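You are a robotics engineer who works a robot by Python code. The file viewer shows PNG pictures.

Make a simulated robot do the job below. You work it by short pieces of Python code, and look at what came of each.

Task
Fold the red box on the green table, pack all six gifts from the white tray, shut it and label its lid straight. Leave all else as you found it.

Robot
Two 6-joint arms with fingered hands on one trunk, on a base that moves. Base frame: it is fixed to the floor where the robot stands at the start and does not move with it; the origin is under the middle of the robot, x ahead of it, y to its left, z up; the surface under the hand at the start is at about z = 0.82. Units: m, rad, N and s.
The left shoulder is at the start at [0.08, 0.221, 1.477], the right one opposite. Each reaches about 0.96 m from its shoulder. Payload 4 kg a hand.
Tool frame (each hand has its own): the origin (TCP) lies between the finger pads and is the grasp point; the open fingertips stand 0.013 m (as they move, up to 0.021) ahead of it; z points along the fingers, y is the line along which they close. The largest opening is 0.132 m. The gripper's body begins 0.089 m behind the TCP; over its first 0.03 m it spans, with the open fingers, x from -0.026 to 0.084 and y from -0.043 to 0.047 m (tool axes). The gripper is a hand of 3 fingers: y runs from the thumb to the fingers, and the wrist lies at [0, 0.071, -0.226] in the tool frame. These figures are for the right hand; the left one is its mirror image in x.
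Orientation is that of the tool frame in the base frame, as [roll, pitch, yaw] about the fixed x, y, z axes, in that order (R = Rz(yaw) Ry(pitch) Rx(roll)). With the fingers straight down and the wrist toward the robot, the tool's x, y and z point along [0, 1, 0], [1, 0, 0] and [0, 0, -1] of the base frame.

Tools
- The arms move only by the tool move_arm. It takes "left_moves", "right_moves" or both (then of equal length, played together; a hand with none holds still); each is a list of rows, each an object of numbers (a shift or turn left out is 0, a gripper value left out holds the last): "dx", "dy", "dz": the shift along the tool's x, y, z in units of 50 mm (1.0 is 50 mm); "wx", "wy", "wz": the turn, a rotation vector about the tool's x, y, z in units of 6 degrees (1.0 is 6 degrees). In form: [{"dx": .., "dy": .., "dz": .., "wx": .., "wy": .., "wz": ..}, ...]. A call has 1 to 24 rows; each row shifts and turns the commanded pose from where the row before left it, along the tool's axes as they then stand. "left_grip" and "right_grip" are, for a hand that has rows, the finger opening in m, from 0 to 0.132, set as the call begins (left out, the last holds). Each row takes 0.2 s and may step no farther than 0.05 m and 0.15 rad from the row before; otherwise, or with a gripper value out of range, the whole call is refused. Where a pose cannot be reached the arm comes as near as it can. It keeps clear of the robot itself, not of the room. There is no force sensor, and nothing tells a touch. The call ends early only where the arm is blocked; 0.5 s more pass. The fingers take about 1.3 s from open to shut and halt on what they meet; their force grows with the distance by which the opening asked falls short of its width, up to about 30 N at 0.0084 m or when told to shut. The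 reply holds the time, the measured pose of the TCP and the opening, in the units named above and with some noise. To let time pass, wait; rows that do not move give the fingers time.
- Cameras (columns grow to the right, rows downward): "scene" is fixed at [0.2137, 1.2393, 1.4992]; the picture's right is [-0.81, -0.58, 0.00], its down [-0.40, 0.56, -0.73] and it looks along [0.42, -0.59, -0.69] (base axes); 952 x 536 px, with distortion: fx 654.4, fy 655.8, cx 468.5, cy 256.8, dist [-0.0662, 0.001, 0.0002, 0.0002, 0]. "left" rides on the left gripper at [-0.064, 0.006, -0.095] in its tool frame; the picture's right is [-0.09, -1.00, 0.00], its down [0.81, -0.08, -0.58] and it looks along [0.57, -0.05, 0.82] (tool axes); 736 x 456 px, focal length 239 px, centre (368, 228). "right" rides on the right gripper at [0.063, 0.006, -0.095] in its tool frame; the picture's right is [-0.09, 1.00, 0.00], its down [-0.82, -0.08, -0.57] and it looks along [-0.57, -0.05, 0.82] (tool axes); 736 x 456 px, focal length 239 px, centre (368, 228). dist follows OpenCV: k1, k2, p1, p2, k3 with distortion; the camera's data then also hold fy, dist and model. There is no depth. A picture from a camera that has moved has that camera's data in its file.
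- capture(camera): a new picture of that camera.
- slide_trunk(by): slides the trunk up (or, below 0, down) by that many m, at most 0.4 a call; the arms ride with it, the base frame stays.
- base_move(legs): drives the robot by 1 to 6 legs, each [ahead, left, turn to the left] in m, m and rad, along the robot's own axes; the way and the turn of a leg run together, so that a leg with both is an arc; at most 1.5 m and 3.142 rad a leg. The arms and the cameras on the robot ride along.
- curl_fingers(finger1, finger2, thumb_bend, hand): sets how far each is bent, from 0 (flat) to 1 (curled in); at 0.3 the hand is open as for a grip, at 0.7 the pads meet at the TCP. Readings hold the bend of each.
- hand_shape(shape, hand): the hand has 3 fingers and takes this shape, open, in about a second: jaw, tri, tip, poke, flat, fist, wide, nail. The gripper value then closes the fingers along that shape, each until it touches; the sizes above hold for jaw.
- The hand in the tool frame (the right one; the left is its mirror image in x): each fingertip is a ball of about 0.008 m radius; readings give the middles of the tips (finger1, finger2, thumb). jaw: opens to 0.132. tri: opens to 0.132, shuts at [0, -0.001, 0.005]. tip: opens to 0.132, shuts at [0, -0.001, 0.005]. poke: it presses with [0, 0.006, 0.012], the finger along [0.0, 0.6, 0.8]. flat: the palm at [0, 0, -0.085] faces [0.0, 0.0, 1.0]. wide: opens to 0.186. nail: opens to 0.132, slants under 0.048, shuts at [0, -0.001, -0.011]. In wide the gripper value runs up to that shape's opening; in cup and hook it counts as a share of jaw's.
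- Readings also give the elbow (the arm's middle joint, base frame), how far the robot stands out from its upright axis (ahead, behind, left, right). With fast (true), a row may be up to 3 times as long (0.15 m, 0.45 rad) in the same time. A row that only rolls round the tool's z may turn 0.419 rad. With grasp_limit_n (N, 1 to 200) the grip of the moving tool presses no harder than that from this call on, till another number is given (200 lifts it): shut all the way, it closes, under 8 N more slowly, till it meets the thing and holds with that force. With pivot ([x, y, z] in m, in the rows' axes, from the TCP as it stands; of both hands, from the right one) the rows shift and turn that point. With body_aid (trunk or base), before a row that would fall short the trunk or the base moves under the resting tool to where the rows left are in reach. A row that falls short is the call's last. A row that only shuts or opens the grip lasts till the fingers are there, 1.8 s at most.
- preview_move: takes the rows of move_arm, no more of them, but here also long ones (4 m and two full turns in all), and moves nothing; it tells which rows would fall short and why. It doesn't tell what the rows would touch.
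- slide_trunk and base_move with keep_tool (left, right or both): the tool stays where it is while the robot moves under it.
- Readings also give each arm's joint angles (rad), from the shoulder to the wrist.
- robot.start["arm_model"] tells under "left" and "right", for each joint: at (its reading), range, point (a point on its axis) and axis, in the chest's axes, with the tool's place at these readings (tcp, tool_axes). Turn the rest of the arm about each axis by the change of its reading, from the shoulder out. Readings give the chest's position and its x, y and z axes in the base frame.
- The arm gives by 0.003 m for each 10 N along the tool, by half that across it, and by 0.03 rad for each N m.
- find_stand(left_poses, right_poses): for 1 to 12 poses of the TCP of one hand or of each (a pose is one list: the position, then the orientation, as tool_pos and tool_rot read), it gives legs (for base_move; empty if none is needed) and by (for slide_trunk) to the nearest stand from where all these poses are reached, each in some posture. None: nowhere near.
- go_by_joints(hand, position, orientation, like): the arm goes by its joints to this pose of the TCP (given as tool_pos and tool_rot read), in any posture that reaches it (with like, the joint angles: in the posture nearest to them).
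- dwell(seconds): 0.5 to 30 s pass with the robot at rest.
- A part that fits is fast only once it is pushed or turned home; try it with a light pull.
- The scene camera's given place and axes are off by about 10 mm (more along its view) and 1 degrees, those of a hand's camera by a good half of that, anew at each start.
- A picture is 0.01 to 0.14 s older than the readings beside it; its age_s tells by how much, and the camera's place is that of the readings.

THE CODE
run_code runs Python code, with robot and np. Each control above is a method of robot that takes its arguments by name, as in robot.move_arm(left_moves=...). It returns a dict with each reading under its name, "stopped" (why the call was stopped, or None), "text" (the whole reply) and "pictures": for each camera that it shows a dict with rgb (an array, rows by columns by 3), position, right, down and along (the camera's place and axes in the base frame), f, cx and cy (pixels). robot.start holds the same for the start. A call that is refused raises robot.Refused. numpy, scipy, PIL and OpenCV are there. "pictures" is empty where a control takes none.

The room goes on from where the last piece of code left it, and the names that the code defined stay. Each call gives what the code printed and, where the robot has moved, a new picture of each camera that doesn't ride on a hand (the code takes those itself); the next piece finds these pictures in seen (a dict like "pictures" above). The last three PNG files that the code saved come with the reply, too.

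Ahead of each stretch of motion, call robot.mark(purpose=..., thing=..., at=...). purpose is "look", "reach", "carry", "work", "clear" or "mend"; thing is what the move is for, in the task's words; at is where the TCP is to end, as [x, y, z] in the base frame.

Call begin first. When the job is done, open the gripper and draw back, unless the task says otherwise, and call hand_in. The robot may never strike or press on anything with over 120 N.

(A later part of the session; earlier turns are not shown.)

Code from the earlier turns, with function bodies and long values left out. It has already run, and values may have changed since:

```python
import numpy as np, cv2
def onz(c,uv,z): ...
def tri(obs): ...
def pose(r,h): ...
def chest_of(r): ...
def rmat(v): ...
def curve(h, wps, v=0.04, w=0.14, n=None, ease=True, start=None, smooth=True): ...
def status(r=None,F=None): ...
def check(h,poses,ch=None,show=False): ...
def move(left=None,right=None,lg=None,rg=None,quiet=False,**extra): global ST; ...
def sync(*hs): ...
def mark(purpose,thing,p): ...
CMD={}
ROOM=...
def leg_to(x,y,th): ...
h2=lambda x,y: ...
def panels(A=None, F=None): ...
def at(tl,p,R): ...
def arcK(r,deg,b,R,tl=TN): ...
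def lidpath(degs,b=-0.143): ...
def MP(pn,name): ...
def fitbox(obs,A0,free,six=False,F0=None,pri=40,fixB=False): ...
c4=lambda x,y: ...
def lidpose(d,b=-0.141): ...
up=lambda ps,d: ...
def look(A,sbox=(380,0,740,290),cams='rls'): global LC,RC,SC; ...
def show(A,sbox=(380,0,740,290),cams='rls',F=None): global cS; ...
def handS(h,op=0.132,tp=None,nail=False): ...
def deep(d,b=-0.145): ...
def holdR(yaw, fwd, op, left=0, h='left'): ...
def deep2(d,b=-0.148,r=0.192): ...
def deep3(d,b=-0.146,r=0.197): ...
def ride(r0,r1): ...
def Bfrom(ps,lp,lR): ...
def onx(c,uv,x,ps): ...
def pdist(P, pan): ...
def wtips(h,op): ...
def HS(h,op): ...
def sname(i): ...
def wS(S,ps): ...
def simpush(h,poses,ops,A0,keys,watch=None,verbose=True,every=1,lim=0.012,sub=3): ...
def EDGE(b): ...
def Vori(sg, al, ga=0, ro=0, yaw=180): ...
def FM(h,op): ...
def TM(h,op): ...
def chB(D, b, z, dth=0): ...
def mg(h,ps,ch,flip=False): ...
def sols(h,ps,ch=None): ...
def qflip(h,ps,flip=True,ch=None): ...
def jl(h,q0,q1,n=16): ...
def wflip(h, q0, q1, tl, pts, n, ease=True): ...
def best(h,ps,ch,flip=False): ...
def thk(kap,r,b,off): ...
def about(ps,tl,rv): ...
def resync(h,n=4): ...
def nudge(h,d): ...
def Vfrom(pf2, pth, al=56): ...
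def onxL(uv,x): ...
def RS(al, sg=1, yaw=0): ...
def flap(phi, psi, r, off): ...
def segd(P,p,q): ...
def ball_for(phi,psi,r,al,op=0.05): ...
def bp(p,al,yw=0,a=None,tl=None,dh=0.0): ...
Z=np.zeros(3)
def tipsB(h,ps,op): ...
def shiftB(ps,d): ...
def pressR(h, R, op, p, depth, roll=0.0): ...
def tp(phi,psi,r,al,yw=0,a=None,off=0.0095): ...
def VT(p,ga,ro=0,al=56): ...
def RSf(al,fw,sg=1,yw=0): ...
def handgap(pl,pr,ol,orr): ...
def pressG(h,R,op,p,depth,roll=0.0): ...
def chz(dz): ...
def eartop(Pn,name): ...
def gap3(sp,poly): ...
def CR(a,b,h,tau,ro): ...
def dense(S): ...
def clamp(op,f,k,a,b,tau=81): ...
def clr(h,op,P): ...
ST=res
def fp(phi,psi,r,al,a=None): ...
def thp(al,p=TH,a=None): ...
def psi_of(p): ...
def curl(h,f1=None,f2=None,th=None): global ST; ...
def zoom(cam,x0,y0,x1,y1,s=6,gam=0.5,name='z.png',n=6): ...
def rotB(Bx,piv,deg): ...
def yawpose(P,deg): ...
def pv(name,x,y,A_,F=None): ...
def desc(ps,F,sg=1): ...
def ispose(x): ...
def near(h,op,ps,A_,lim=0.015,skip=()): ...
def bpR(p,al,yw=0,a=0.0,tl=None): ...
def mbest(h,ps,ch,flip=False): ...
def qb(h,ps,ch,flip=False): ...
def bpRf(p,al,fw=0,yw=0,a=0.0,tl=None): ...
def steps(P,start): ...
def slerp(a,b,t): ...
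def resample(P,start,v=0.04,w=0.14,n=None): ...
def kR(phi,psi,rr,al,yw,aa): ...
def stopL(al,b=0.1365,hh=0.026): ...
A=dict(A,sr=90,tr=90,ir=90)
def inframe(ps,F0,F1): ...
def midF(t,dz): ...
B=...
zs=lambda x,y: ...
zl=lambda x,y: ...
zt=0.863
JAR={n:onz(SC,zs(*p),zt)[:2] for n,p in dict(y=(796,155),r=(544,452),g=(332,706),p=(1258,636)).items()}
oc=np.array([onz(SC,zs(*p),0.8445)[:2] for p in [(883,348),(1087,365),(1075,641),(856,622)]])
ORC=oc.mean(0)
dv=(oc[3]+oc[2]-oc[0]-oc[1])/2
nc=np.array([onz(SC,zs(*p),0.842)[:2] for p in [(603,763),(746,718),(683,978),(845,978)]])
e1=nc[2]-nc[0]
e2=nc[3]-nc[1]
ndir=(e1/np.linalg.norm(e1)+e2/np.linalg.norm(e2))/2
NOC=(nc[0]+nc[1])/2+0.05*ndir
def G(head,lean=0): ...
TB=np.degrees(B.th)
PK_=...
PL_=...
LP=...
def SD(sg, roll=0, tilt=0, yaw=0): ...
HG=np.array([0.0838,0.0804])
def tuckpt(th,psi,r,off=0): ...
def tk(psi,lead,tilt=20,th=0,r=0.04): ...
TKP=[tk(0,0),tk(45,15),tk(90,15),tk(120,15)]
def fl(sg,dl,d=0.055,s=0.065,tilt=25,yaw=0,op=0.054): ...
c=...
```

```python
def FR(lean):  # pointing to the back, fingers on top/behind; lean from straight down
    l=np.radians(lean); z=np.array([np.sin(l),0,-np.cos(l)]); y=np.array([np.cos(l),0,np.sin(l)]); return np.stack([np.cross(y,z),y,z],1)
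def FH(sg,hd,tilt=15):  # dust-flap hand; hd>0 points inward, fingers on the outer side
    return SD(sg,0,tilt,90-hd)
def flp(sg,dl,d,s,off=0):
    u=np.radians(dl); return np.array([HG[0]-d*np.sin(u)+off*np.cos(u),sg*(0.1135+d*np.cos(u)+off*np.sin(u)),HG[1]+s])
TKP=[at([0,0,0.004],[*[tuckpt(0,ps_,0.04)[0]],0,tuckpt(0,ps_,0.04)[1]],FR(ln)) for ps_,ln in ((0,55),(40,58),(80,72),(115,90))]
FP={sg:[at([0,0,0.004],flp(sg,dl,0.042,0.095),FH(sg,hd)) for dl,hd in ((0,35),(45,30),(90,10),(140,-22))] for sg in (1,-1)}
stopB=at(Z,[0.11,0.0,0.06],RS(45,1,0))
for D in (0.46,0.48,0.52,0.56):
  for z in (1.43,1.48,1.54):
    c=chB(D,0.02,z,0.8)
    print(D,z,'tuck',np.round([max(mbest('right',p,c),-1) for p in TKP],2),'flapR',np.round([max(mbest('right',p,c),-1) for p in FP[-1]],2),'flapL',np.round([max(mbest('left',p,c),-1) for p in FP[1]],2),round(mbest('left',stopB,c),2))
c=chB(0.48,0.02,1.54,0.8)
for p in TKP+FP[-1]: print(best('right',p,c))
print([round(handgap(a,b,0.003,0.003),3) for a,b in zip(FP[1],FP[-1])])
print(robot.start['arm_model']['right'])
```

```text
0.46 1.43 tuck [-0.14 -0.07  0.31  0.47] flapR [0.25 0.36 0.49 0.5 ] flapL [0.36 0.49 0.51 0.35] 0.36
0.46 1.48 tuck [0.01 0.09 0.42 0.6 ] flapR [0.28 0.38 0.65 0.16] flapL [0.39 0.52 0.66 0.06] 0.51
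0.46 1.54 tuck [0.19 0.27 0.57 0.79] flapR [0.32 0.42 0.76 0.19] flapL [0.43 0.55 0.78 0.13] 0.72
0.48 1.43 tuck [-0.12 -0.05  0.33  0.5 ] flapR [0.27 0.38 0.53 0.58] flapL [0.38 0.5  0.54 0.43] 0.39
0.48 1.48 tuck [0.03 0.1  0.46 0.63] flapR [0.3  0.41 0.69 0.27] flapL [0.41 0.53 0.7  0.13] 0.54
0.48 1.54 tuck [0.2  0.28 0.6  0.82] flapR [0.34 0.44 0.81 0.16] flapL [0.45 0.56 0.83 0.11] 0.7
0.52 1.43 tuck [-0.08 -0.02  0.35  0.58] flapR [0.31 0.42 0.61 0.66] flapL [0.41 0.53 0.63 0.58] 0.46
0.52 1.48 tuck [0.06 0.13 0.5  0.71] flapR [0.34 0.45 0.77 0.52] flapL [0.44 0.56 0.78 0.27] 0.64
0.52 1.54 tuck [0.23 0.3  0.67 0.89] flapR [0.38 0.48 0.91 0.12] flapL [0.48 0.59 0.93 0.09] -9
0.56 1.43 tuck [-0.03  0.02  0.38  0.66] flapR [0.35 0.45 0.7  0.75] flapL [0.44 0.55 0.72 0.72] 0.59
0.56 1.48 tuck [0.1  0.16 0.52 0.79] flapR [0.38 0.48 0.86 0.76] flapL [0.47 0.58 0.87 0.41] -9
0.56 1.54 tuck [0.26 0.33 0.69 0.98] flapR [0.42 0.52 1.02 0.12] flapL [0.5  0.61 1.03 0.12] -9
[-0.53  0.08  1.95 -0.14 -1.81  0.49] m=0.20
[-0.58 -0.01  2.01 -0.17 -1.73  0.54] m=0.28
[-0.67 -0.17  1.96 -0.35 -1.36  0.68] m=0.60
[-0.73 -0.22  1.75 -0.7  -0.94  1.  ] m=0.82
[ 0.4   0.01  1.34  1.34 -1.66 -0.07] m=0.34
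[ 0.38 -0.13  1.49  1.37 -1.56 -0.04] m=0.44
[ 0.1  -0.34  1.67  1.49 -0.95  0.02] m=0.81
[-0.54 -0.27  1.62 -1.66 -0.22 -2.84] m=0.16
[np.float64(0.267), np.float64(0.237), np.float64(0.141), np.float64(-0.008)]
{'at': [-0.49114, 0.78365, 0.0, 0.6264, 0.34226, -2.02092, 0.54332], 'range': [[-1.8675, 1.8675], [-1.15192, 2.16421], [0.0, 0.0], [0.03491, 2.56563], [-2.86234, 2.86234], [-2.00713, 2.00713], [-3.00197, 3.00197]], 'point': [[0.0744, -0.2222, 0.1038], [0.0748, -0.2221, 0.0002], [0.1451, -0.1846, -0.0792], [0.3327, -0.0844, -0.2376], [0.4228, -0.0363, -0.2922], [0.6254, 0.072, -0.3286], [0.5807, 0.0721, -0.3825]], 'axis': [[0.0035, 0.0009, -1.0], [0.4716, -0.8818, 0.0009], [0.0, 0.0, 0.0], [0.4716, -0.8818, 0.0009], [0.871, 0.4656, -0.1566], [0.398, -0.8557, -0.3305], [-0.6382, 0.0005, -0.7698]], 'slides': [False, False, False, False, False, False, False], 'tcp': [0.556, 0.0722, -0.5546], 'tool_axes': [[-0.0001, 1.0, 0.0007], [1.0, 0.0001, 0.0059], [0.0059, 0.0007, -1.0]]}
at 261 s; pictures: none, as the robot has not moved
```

```python
c0=chest_of(ST); c1=chB(0.48,0.02,1.535,0.78); dlt=c1[0]-c0[0]; print(dlt, B.w([-0.48,0.02,0]))
parkR=at(Z,[-0.05,-0.245,0.135],RSf(35,5,-1,-8))
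hovN=(np.array([*NOC,0.975]),G(240,8))
preL=(hovN[0]-dlt,hovN[1])
print(best('right',parkR,c0),best('right',parkR,(c0[0]+[0,0,dlt[2]],c0[1])),best('right',parkR,c1)); print(best('left',preL,c0),best('left',hovN,c1),B.l(preL[0]))
l0,r0=CMD['left'],CMD['right']
wl=[up(l0,0.03),at(Z,[-0.004,0.124,0.105],RSf(8,8,1,-3)),at(Z,[-0.03,0.19,0.125],RSf(6,10,1,-12)),preL]
wr=[up(r0,0.03),at(Z,[-0.003,-0.124,0.105],RSf(10,7,-1,0)),at(Z,[-0.02,-0.175,0.13],RSf(22,7,-1,-4)),parkR]
PL=[l0,l0]+curve('left',wl,v=0.042,n=11); PR=[r0,r0]+curve('right',wr,n=11)
check('left',PL); check('right',PR); print(*steps(PL,l0),*steps(PR,r0),sep='\n')
for pl,pr in zip(PL[2:],PR[2:]): print(np.round(B.l(pl[0]),3),np.round(B.l(pr[0]),3),near('left',0.05,pl,A,0.012),near('right',0.05,pr,A,0.012))
print(clr('left',0.05,PL))
```

```text
[0.1495 0.1199 0.0578] [-0.0607  0.461   0.8212]
[ 0.04  0.29  1.54 -0.09 -1.75 -1.48] m=0.26 [ 0.04  0.28  1.39 -0.08 -1.59 -1.46] m=0.42 [ 0.36 -0.11  1.85 -0.06 -1.64 -1.78] m=0.36
[ 0.5   0.16  1.61 -0.18 -1.07 -2.65] m=0.35 [ 0.49  0.15  1.6  -0.18 -1.07 -2.65] m=0.35 [-0.1171  0.392   0.096 ]
left 13 rows; margins [0.51 0.51 0.45 0.41 0.42 0.47 0.54 0.6  0.67 0.72 0.58 0.42 0.35] max dq 0.22 end q [ 0.5   0.15  1.62 -0.18 -1.08 -2.66]
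right 13 rows; margins [0.47 0.47 0.43 0.36 0.31 0.28 0.26 0.25 0.25 0.25 0.24 0.24 0.25] max dq 0.19 end q [ 0.04  0.29  1.55 -0.09 -1.76 -1.48]
[0.    0.    0.018 0.037 0.031 0.037 0.037 0.037 0.037 0.037 0.037 0.037 0.018]
[0.   0.   0.   0.07 0.09 0.07 0.07 0.07 0.07 0.07 0.07 0.07 0.03]
[0.    0.    0.01  0.021 0.021 0.017 0.018 0.021 0.021 0.021 0.021 0.021 0.01 ]
[0.   0.   0.   0.   0.06 0.07 0.07 0.07 0.07 0.07 0.06 0.06 0.03]
[-0.     0.122  0.058] [ 0.    -0.121  0.05 ] [] []
[-0.002  0.123  0.095] [-0.    -0.122  0.071] [] []
[-0.012  0.142  0.117] [-0.001 -0.122  0.092] [] []
[-0.024  0.176  0.124] [-0.004 -0.126  0.109] [] []
[-0.038  0.21   0.125] [-0.009 -0.14   0.12 ] [] []
[-0.052  0.244  0.124] [-0.015 -0.159  0.127] [] []
[-0.066  0.277  0.123] [-0.021 -0.178  0.13 ] [] []
[-0.081  0.311  0.119] [-0.029 -0.197  0.133] [] []
[-0.095  0.344  0.112] [-0.037 -0.217  0.134] [] []
[-0.11   0.376  0.102] [-0.046 -0.236  0.135] [] []
[-0.117  0.392  0.096] [-0.05  -0.245  0.135] [] []
{'table': 0.026, 'disp': 0.497, 'label': 0.516, 'counter': 0.577, 'board': 0.25, 'tray': 0.052}
at 261 s; pictures: none, as the robot has not moved
```

```python
mark('clear','red box',PL[-1][0])
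r=move(left=PL,right=PR,lg=0.05,rg=0.05)
mark('reach','nougat bar',hovN[0])
ST=robot.slide_trunk(by=0.058); print(ST['stopped'],ST['chest position']); sync()
tgt=B.w([-0.48,0.02,0]); leg=leg_to(tgt[0],tgt[1],ST['robot x, y, heading'][2]); print(leg)
ST=robot.base_move(legs=[leg],keep_tool='right'); print(ST['stopped'],ST['robot x, y, heading']); sync(); status()
look(A,(480,0,860,380),'rl')
```

```text
left tcp [-0.1181  0.3916  0.0931] err [-1.  -0.4 -2.9] [0.  0.3 0.1] open 0.0496 wide q [ 0.5   0.15  1.61 -0.18 -1.08 -2.65]
   tips [[-0.1471, 0.3719, 0.0867], [-0.1285, 0.3575, 0.0898], [-0.0975, 0.4187, 0.0893]]
right tcp [-0.0501 -0.2453  0.1369] err [-0.1 -0.3  1.9] [ 0.1 -0.1  0.1] open 0.0505 wide q [ 0.04  0.29  1.56 -0.08 -1.76 -1.48]
   tips [[-0.0592, -0.2136, 0.1512], [-0.0353, -0.2174, 0.153], [-0.0512, -0.2707, 0.1138]]
t 265.1 stopped None chest z 1.4771
None [-0.2097, 0.3417, 1.5352]
[0.16302541403863993, 0.09617232286232828, 0.0]
None [-0.0641, 0.4595, 0.141]
left tcp [0.0454 0.4897 0.1509] err [0. 0. 0.] [0. 0. 0.] open 0.0496 wide q [ 0.5   0.15  1.61 -0.19 -1.08 -2.65]
   tips [[0.0165, 0.4699, 0.1445], [0.0351, 0.4556, 0.1476], [0.0659, 0.5169, 0.1471]]
right tcp [-0.0479 -0.2445  0.1955] err [0. 0. 0.] [0. 0. 0.] open 0.0505 wide q [ 0.35 -0.09  2.01 -0.06 -1.82 -1.78]
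   tips [[-0.0568, -0.2127, 0.2097], [-0.033, -0.2166, 0.2115], [-0.049, -0.27, 0.1725]]
t 270.7 stopped None chest z 1.5344
at 271 s; pictures: scene, r.png, l.png
```

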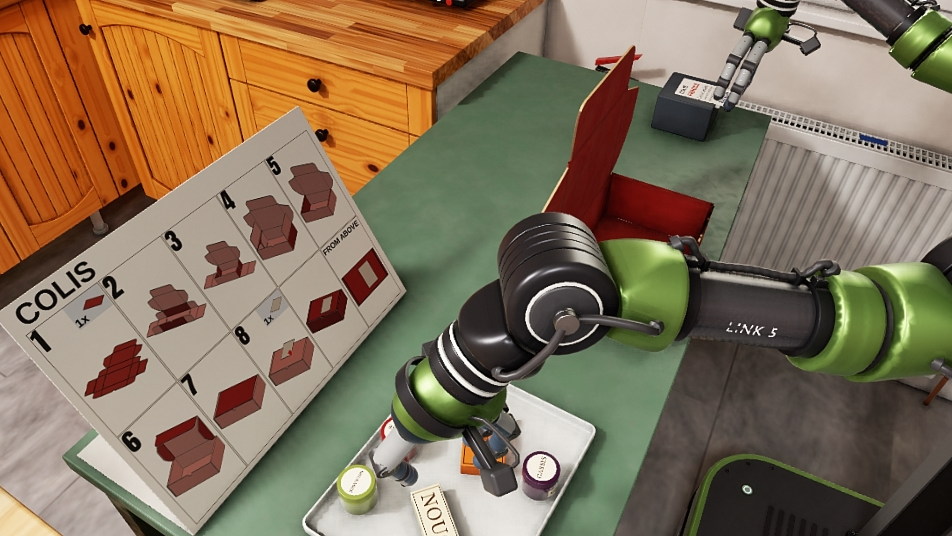

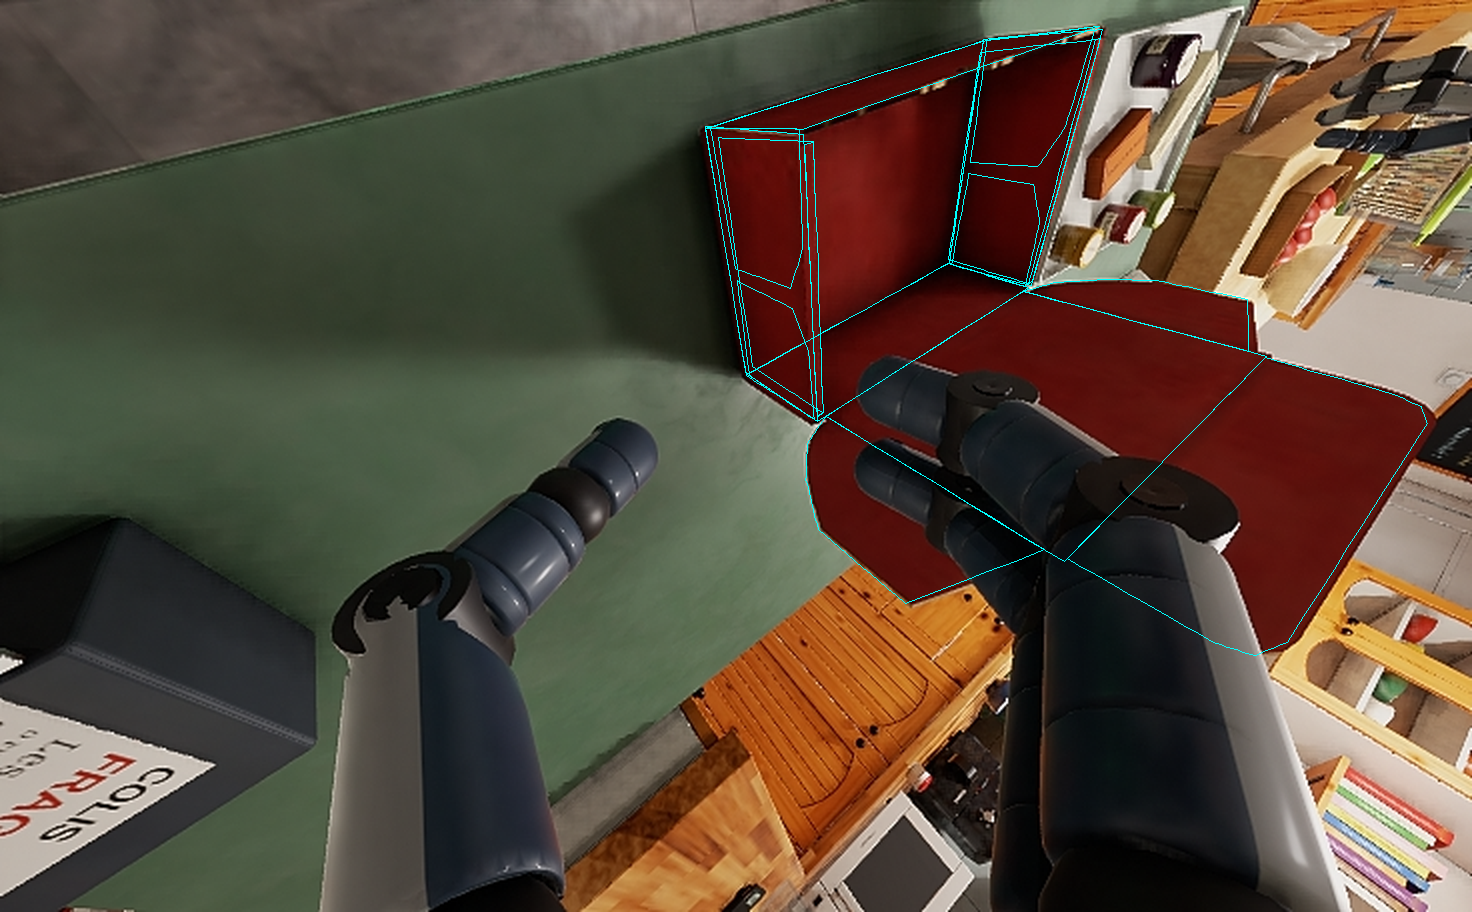

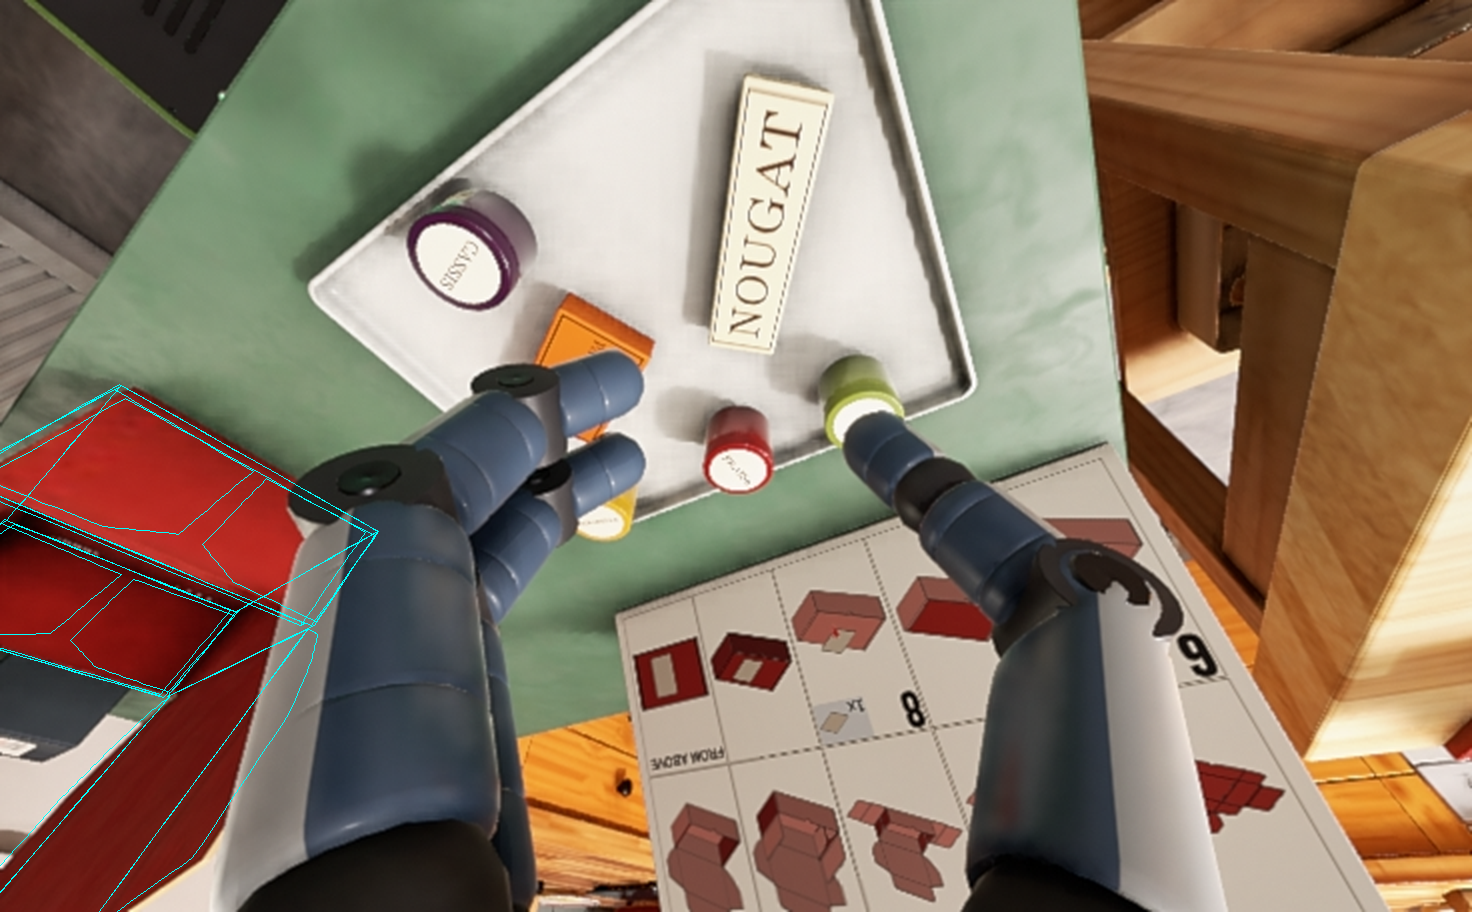

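```python
for nm,s,l in [('n1',(603,763),(772,353)),('n2',(746,718),(711,345)),('purple',(1258,636),(459,264)),('red',(544,452),(738,469)),('or',(1075,641),(569,295)),('or',(856,622),(653,340))]:
    print(nm,tri([(SC,zs(*s)),(LC,h2(*l))]))
for z in (0.838,0.842):
    c=np.array([onz(LC,h2(*p),z)[:2] for p in [(745,80),(832,94),(772,353),(711,345)]]); dv=(c[0]+c[1]-c[2]-c[3])/2
    print(z,c.mean(0),np.degrees(np.arctan2(dv[1],dv[0])),np.linalg.norm(dv),np.linalg.norm(c[0]-c[1]),np.linalg.norm(c[2]-c[3]))
zoom('left',300,270,480,380,8,0.8,'z1.png',n=6)
```

```text
n1 (array([0.4515, 0.9834, 0.8439]), [np.float64(0.0005432423269500205), np.float64(0.0005432423269499257)])
n2 (array([0.4307, 0.9597, 0.8517]), [np.float64(0.0002248922588897247), np.float64(0.00022489225888955557)])
purple (array([0.351 , 0.8783, 0.8526]), [np.float64(0.0004609795041733984), np.float64(0.00046097950417360204)])
red (array([0.5041, 0.9397, 0.8608]), [np.float64(0.0011461779133527662), np.float64(0.0011461779133524672)])
or (array([0.4165, 0.8383, 0.7194]), [np.float64(0.004205715371482143), np.float64(0.004205715371482333)])
or (array([0.4289, 0.9219, 0.8308]), [np.float64(0.005254351568965754), np.float64(0.00525435156896592)])
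0.838 [0.4002 0.9993] 146.55465962858017 0.1090622466127795 0.03231747708118714 0.03195338655794541
0.842 [0.3989 0.9997] 146.55465962858014 0.10708222871534283 0.031730755415275265 0.03137327493148053
at 271 s; pictures: z1.png
```

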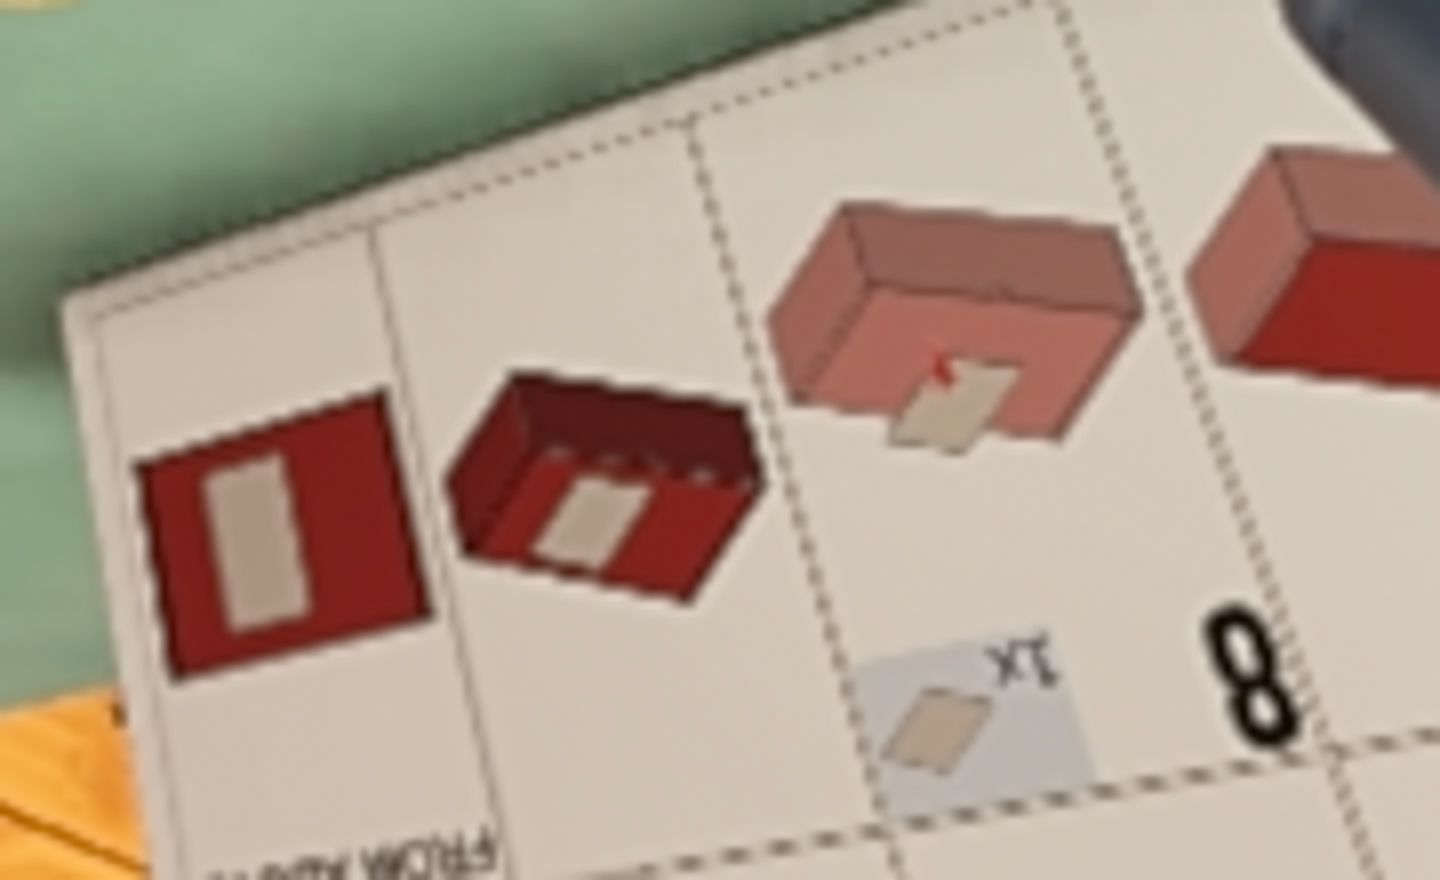

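```python
NOC=np.array([0.3998,0.9993])
gN=(np.array([*NOC,0.8415]),G(236.6,0))
PL=curve('left',[(gN[0]+[0,0,0.06],G(237,2)),(gN[0]+[0,0,0.02],gN[1]),gN],v=0.032)
check('left',PL); print(len(PL))
mark('reach','nougat bar',gN[0])
r=move(left=PL)
print(ST['left_tool_pos'])
look(None,(480,0,860,380),'l')
```

```text
left 6 rows; margins [0.35 0.35 0.36 0.39 0.44 0.46] max dq 0.11 end q [ 0.45  0.24  1.11 -0.38 -0.73 -2.54]
6
left tcp [0.0446 0.4938 0.0214] err [-0.6 -1.6  1.1] [ 0.  -0.1  0.2] open 0.0496 wide q [ 0.45  0.23  1.13 -0.38 -0.74 -2.54]
   tips [[0.0139, 0.4763, 0.0164], [0.0318, 0.4607, 0.0164], [0.0663, 0.52, 0.0178]]
right tcp [-0.048  -0.245   0.1954] err [-0.1 -0.5 -0.1] [0. 0. 0.] open 0.0505 wide q [ 0.35 -0.09  2.01 -0.06 -1.82 -1.78]
   tips [[-0.0569, -0.2132, 0.2096], [-0.0331, -0.2171, 0.2114], [-0.0491, -0.2705, 0.1724]]
t 272.3 stopped None chest z 1.5347
[0.3994, 0.9976, 0.8426]
at 272 s; pictures: scene, l.png
```

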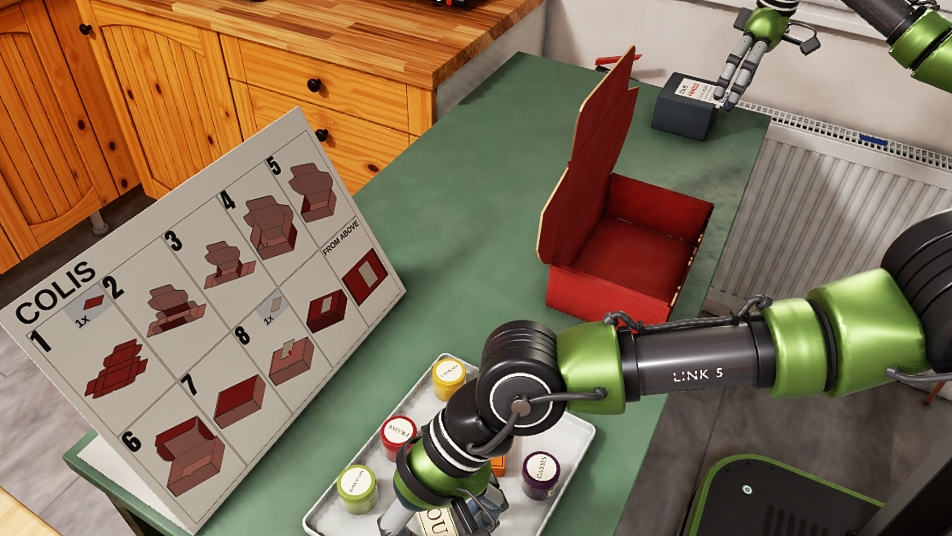

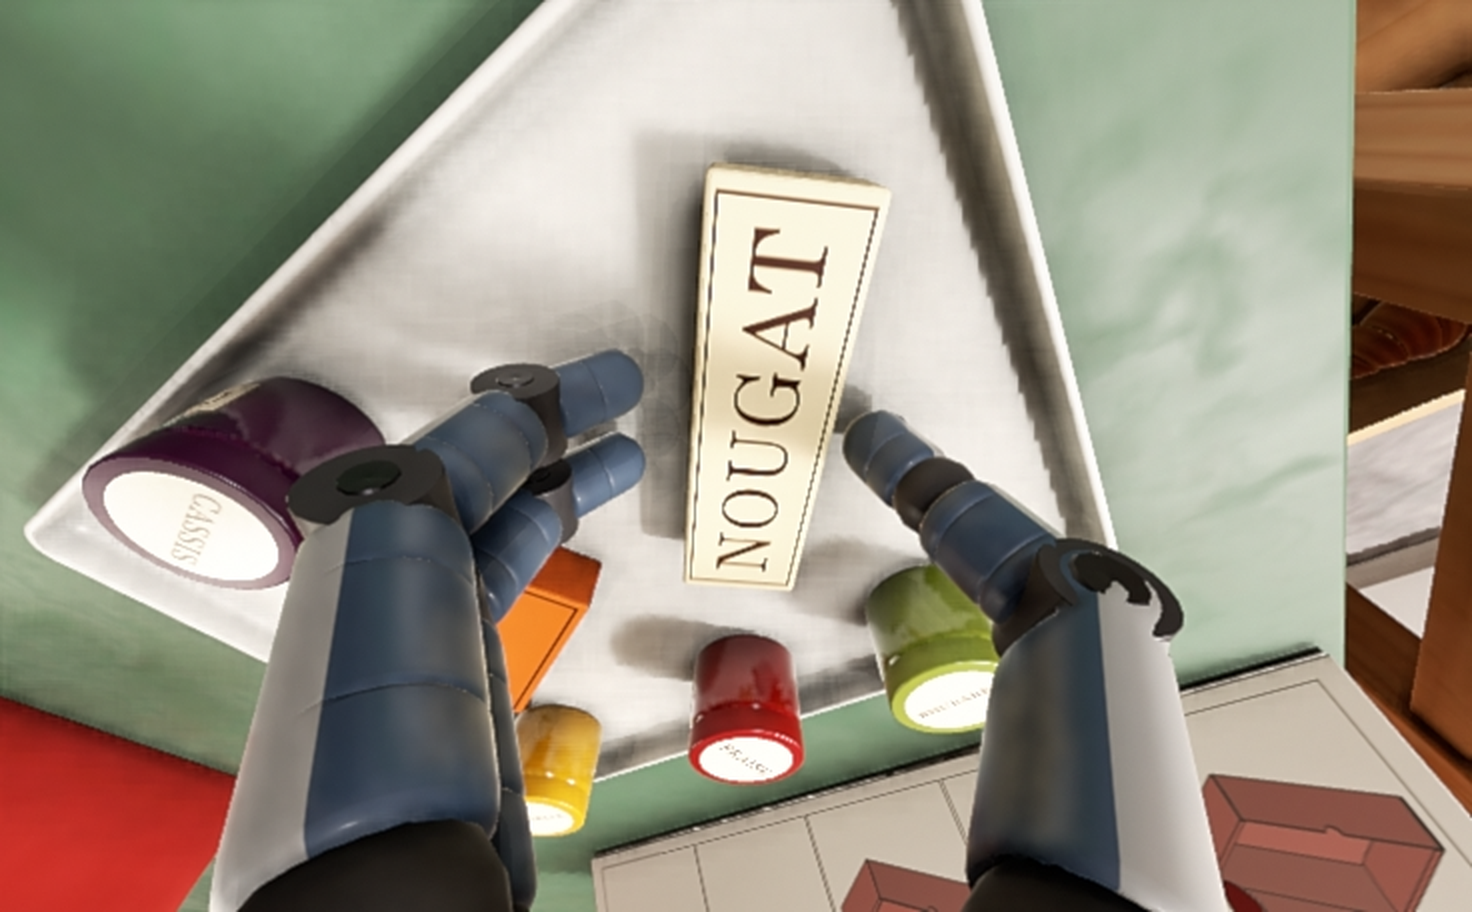

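```python
for nm,s,l in [('n1',(603,763),(792,590)),('n2',(746,718),(684,582)),('purple',(1258,636),(192,523)),('red',(544,452),(747,759)),('or',(856,622),(589,600))]:
    print(nm,tri([(SC,zs(*s)),(LC,h2(*l))]))
pt=pose(ST,'left')
for z in (0.840,0.843):
    c=np.array([onz(LC,h2(*p),z) for p in [(707,170),(891,191),(792,590),(684,582)]]); dv=(c[0]+c[1]-c[2]-c[3])/2
    print(z,c.mean(0),np.degrees(np.arctan2(dv[1],dv[0])),np.linalg.norm(dv),np.linalg.norm(c[0]-c[1]),np.linalg.norm(c[2]-c[3]),'in tool',pt[1].T@(c.mean(0)-pt[0]))
print(onz(LC,h2(192,523),0.863),onz(LC,h2(747,759),0.863))
```

```text
n1 (array([0.4522, 0.9837, 0.8429]), [np.float64(0.0009997081461691312), np.float64(0.0009997081461691109)])
n2 (array([0.4346, 0.956 , 0.8415]), [np.float64(0.0007682234206614858), np.float64(0.0007682234206614893)])
purple (array([0.3495, 0.8816, 0.8592]), [np.float64(0.00044902621958064766), np.float64(0.000449026219580608)])
red (array([0.5043, 0.9403, 0.8618]), [np.float64(0.0013765552569506372), np.float64(0.0013765552569503057)])
or (array([0.4309, 0.9208, 0.8372]), [np.float64(0.001175694164624646), np.float64(0.0011756941646247402)])
0.84 [0.4001 1.0001 0.84  ] 146.2008989804411 0.10969910669896027 0.03355889687329815 0.03368802217634697 in tool [-0.0008 -0.0025  0.0026]
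0.843 [0.3983 1.0009 0.843 ] 146.20089898044105 0.10637665788988586 0.03254250102190338 0.032667715516357144 in tool [-0.0027 -0.0022 -0.0004]
[0.3487 0.8887 0.863 ] [0.5014 0.9432 0.863 ]
at 272 s; pictures: none, as the robot has not moved
```

```python
def shiftT(ps,d): return (ps[0]+ps[1]@np.array(d),ps[1])
g=shiftT(CMD['left'],[-0.0015,-0.002,0.002])
mark('reach','nougat bar',g[0])
r=move(left=[g,g,g],lg=0.024)
gm=pose(ST,'left'); zg=gm[0][2]
def boxpts(L,Wd,H,zb,zt_):  # corner/edge points of a held bar in the tool frame (z down)
    return np.array([[x,y,z] for x in np.linspace(-L/2,L/2,7) for y in (-Wd/2,Wd/2) for z in (zb,zt_)])
def objnear(pts,ps,A_,lim=0.02,rad=0.0):
    P=np.c_[ps[0]+pts@ps[1].T,np.full(len(pts),rad)]; out=[]
    for nm,pn in panels(A_).items():
        if nm in ('base','efl','efr','ekl','ekr'): continue
        d,q=pdist(P,pn)
        if d.min()<lim: out.append('%s %.0f'%(nm,d.min()*1000))
    return out,round(P[:,2].min(),3)
OB=boxpts(0.108,0.033,0.018,zg-0.8245,zg-0.842)
tgt=(np.array([*B.w([0.003,-0.043,0])[:2],zg]),G(180+TB,0))
wp=[up(g,0.03),(np.array([0.395,0.93,0.915]),G(228,2)),(np.array([0.395,0.77,0.95]),G(208,3)),(B.w([0.0,0.10,0.128]),G(182+TB,2)),(B.w([0.003,0.0,0.108]),G(180+TB,0)),(B.w([0.003,-0.04,0.065]),tgt[1])]
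PL=curve('left',wp,v=0.046)
check('left',PL); print(len(PL))
for p in PL: print(np.round(B.l(p[0]),3),objnear(OB,p,A),near('left',0.033,p,A,0.015,('base',)),round(handgap(p,CMD['right'],0.033,0.05),3))
look(None,(480,0,860,380),'l')
```

```text
left tcp [0.0454 0.4973 0.0203] err [ 0.1 -0.6  2. ] [ 0.  -0.1  0.2] open 0.0318 wide q [ 0.46  0.24  1.11 -0.38 -0.72 -2.54]
   tips [[0.0211, 0.4866, 0.0161], [0.0392, 0.4714, 0.0151], [0.0587, 0.5129, 0.0171]]
right tcp [-0.048  -0.245   0.1953] err [-0.1 -0.5 -0.2] [0. 0. 0.] open 0.0505 wide q [ 0.35 -0.09  2.01 -0.06 -1.82 -1.78]
   tips [[-0.0569, -0.2132, 0.2095], [-0.0331, -0.2171, 0.2113], [-0.0491, -0.2705, 0.1723]]
t 274.1 stopped None chest z 1.5347
left 15 rows; margins [0.42 0.31 0.28 0.25 0.23 0.22 0.23 0.26 0.29 0.31 0.35 0.45 0.55 0.65 0.71] max dq 0.19 end q [-0.7   0.16  1.35 -0.5  -1.   -2.29]
15
[0.045 0.498 0.04 ] ([], np.float64(0.844)) [] 0.608
[0.04  0.475 0.074] ([], np.float64(0.877)) [] 0.595
[0.033 0.436 0.091] ([], np.float64(0.893)) [] 0.562
[0.027 0.394 0.105] ([], np.float64(0.907)) [] 0.53
[0.022 0.353 0.117] ([], np.float64(0.919)) [] 0.497
[0.017 0.31  0.126] ([], np.float64(0.927)) [] 0.464
[0.011 0.267 0.129] ([], np.float64(0.93)) [] 0.43
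[0.006 0.223 0.129] ([], np.float64(0.93)) [] 0.392
[0.003 0.179 0.129] ([], np.float64(0.93)) [] 0.351
[0.001 0.135 0.128] ([], np.float64(0.93)) [] 0.308
[-0.     0.091  0.128] ([], np.float64(0.93)) [] 0.264
[0.001 0.048 0.122] ([], np.float64(0.925)) [] 0.219
[0.003 0.006 0.11 ] ([], np.float64(0.914)) [] 0.175
[ 0.003 -0.028  0.083] ([], np.float64(0.887)) [] 0.139
[ 0.003 -0.04   0.065] (['ir 20'], np.float64(0.869)) [] 0.127
at 274 s; pictures: scene, l.png
```

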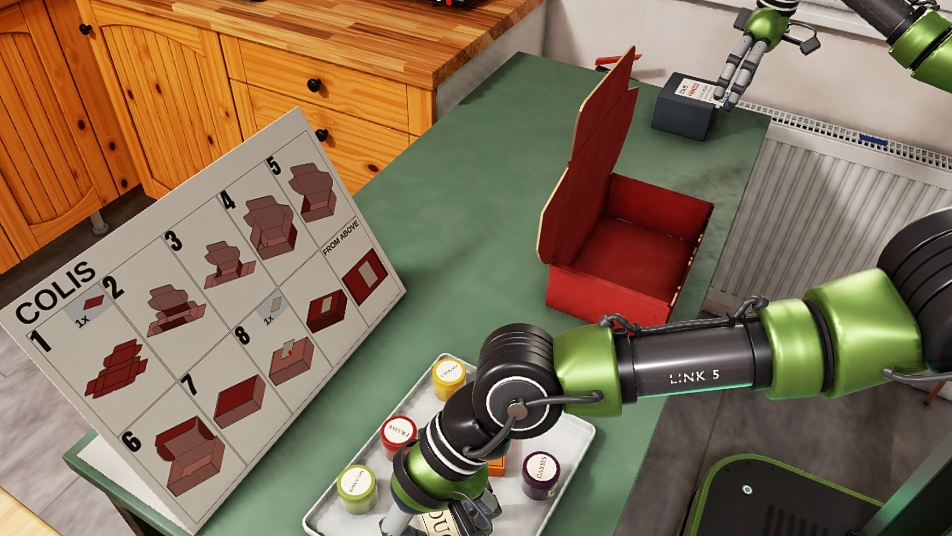

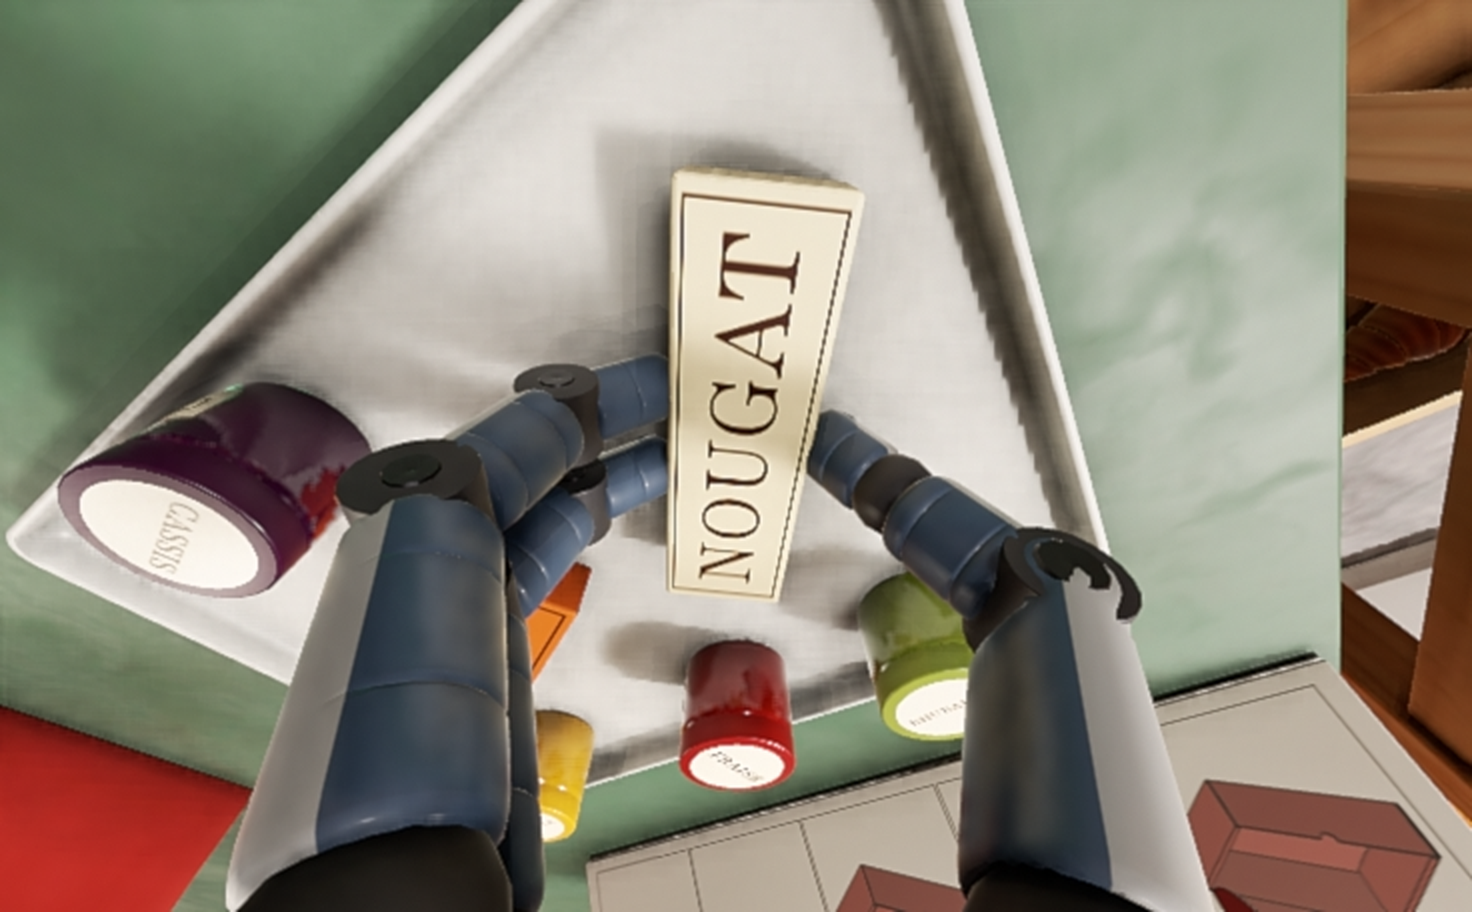

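```python
PL=curve('left',wp+[up(tgt,0.014)],v=0.046)
PL+=[up(tgt,0.004),up(tgt,0.0)]
print(*steps(PL,CMD['left']),sep='\n')
mark('carry','nougat bar',tgt[0])
r=move(left=PL)
print(ST['left_tool_pos'][2]-zg)
look(A,(480,0,860,380),'rl')
```

```text
[0.022 0.04  0.043 0.043 0.043 0.043 0.043 0.043 0.043 0.043 0.043 0.043 0.043 0.043 0.042 0.022 0.01  0.004]
[0.   0.07 0.07 0.09 0.09 0.09 0.09 0.08 0.08 0.08 0.08 0.02 0.02 0.01 0.   0.   0.   0.  ]
left tcp [ 0.0041 -0.0429  0.0209] err [1.1 0.1 0.6] [ 0.3 -0.1 -0.3] open 0.0315 wide q [-0.71  0.2   1.16 -0.57 -0.88 -2.19]
   tips [[-0.0187, -0.0306, 0.016], [-0.0194, -0.0545, 0.0155], [0.0247, -0.0428, 0.0177]]
right tcp [-0.0477 -0.2467  0.195 ] err [ 0.2 -2.2 -0.5] [0.1 0.1 0.1] open 0.0505 wide q [ 0.35 -0.09  2.01 -0.06 -1.82 -1.78]
   tips [[-0.0567, -0.215, 0.2093], [-0.0328, -0.2188, 0.2111], [-0.0488, -0.2722, 0.172]]
t 278.8 stopped None chest z 1.5348
0.0005999999999999339
at 279 s; pictures: scene, r.png, l.png
```

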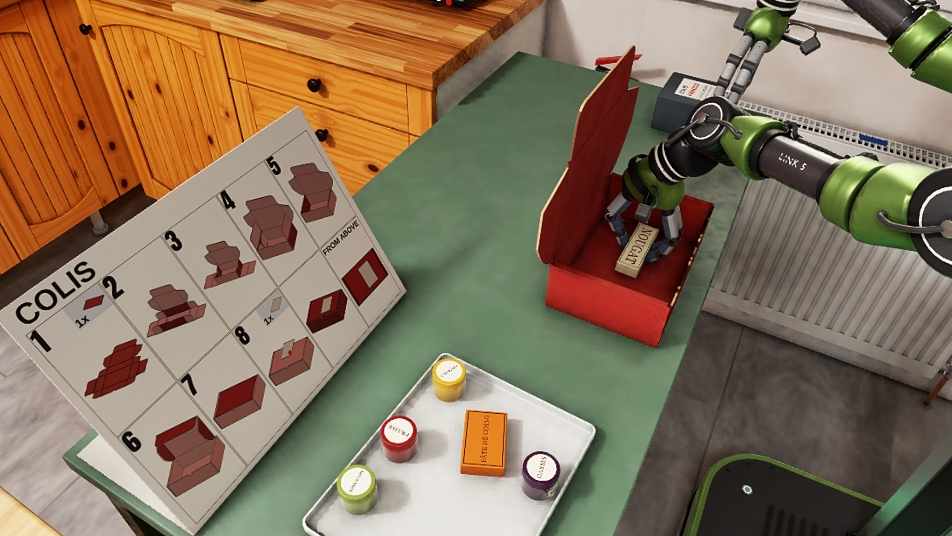

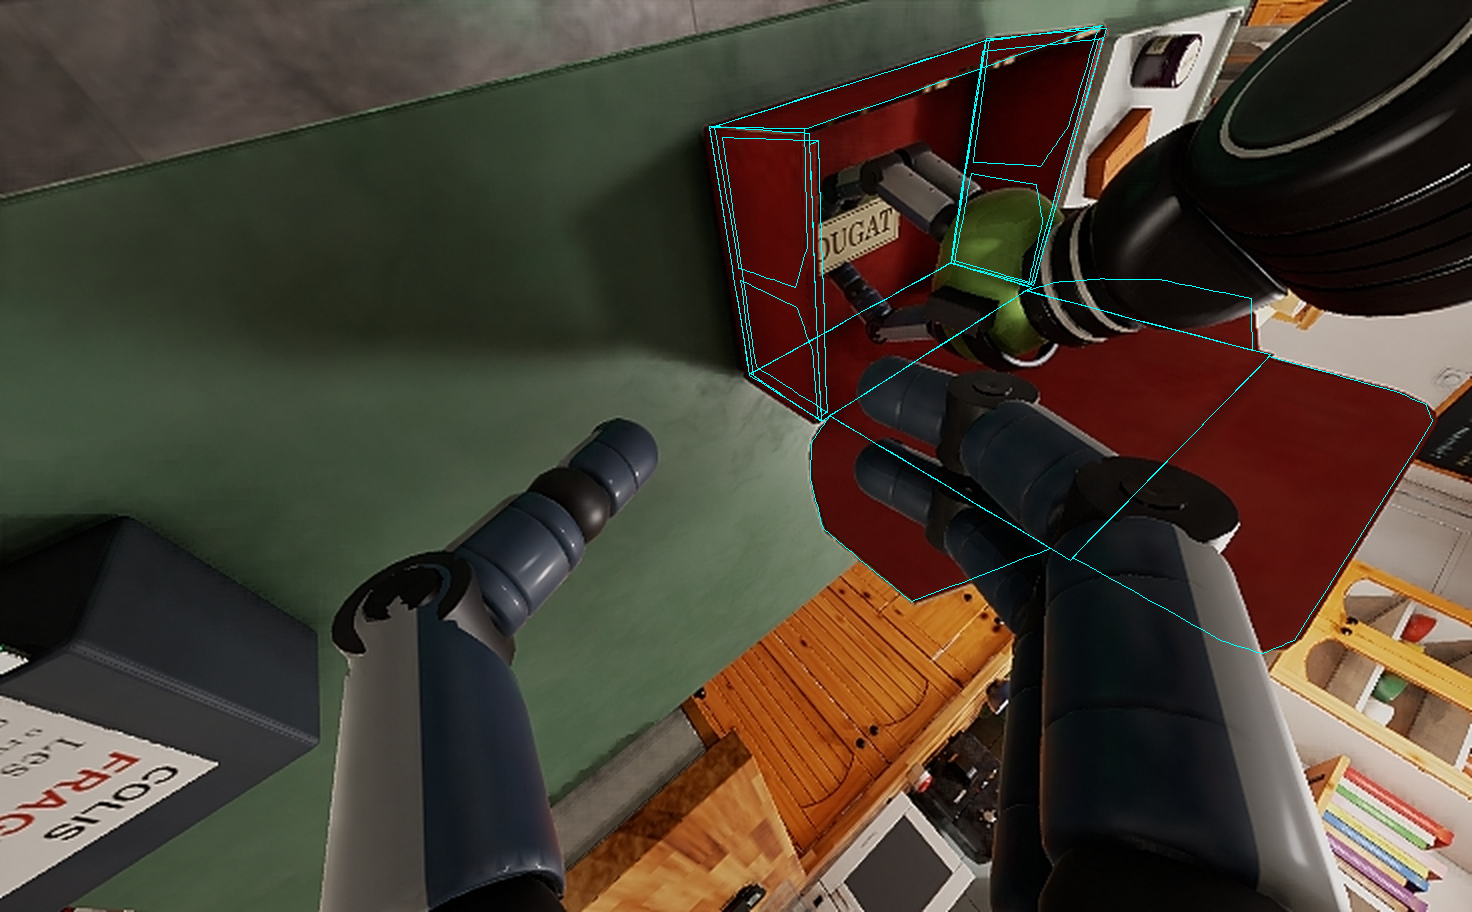

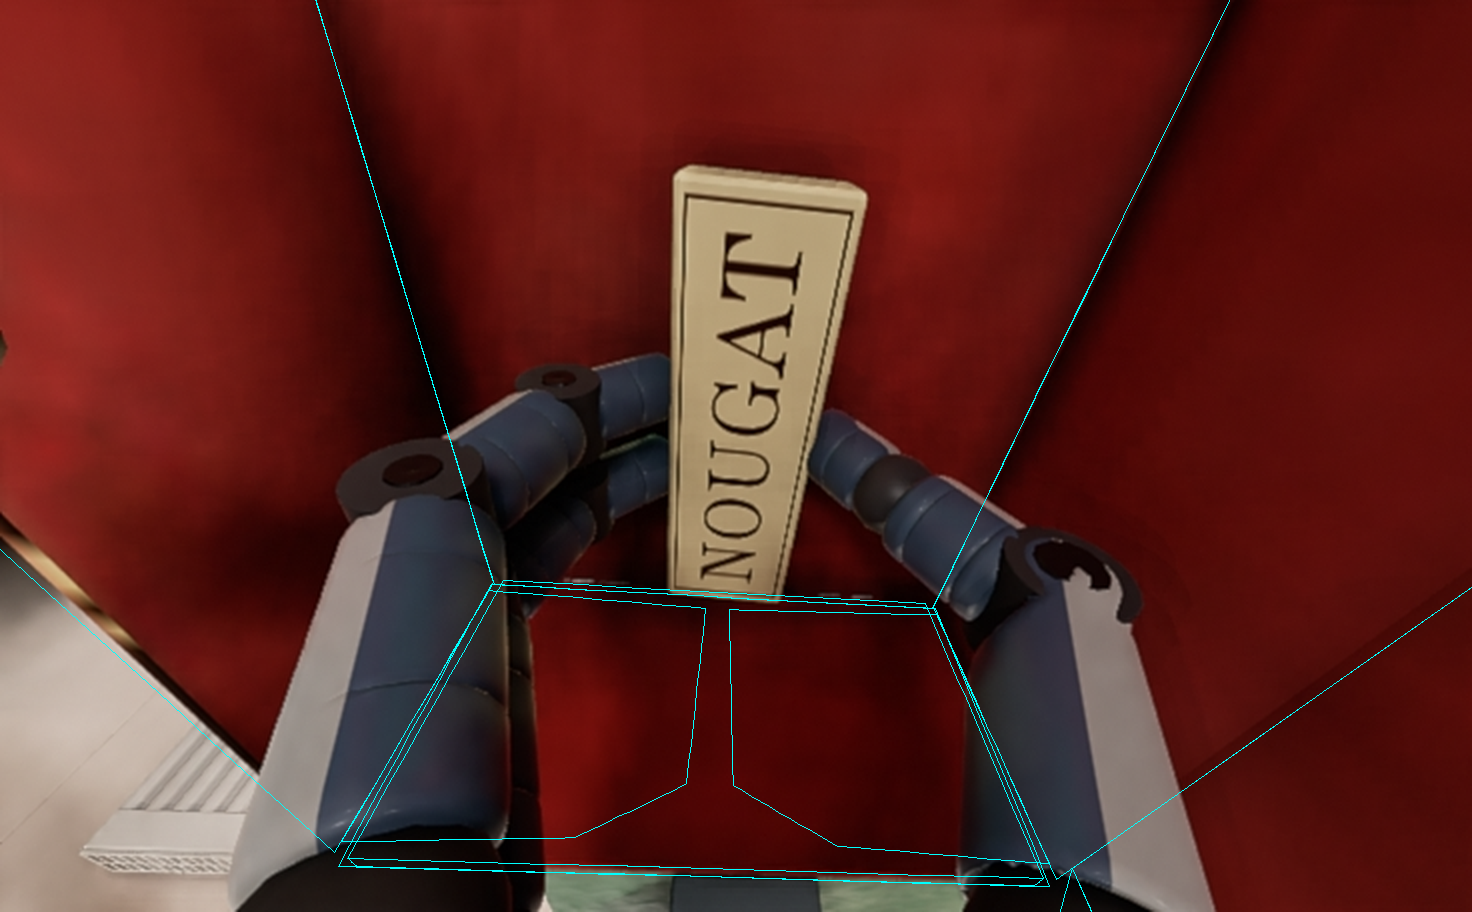

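```python
JAR={'y':np.array([0.508,0.838]),'r':np.array([0.504,0.9398]),'g':np.array([0.4998,1.0148]),'p':np.array([0.349,0.883])}
def jarnear(h,op,ps,J,top=0.863):
    P=wS(HS(h,op),ps); out={}
    for n,c in J.items():
        dr=np.linalg.norm(P[:,:2]-c,axis=1)-0.0205; dz=P[:,2]-top
        d=np.where((dr>0)&(dz>0),np.hypot(dr,dz),np.maximum(dr,dz))-P[:,3]
        if d.min()<0.02: out[n]=round(d.min()*1000)
    return out
ax=np.array([np.cos(np.radians(121)),np.sin(np.radians(121))])
gO=(np.array([*(ORC-0.003*ax),0.841]),G(212,0))
l0=CMD['left']
wp=[up(l0,0.03),(B.w([0.002,-0.02,0.095]),G(181+TB,0)),(B.w([0.0,0.09,0.122]),G(186+TB,2)),(B.w([0.015,0.24,0.118]),G(212,3)),(gO[0]+[0,-0.012,0.06],G(216,1)),(gO[0]+[0,0,0.025],G(214,0))]
PL=[l0]+curve('left',wp,v=0.046)
check('left',PL+[gO])
for p in PL+[gO]: print(np.round(B.l(p[0]),3),near('left',0.062,p,A,0.015,('base',)),jarnear('left',0.062,p,JAR))
```

```text
left 15 rows; margins [0.8  0.76 0.67 0.6  0.53 0.45 0.44 0.43 0.41 0.37 0.28 0.22 0.18 0.16 0.12] max dq 0.17 end q [ 0.25  0.12  1.27 -0.17 -0.71 -2.88]
[ 0.003 -0.043  0.02 ] ['back:th@67 13', 'lid:th@67 14', 'table:f1@0 8'] {}
[ 0.003 -0.043  0.042] ['lid:th@67 13'] {}
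[ 0.002 -0.031  0.083] ['lid:th@67 13'] {}
[0.001 0.004 0.106] ['lid:th@67 14'] {}
[-0.001  0.045  0.118] [] {}
[-0.     0.088  0.122] [] {}
[0.003 0.131 0.122] ['dl:th@67 13'] {}
[0.007 0.174 0.121] ['dl:th@67 12'] {}
[0.012 0.217 0.119] [] {}
[0.019 0.259 0.116] [] {}
[0.033 0.299 0.109] [] {}
[0.048 0.337 0.095] [] {}
[0.056 0.366 0.066] [] {}
[0.057 0.371 0.045] [] {'p': 13}
[0.057 0.371 0.02 ] ['table:f1@0 7'] {'r': 17, 'p': 7}
at 279 s; pictures: none, as the robot has not moved
```

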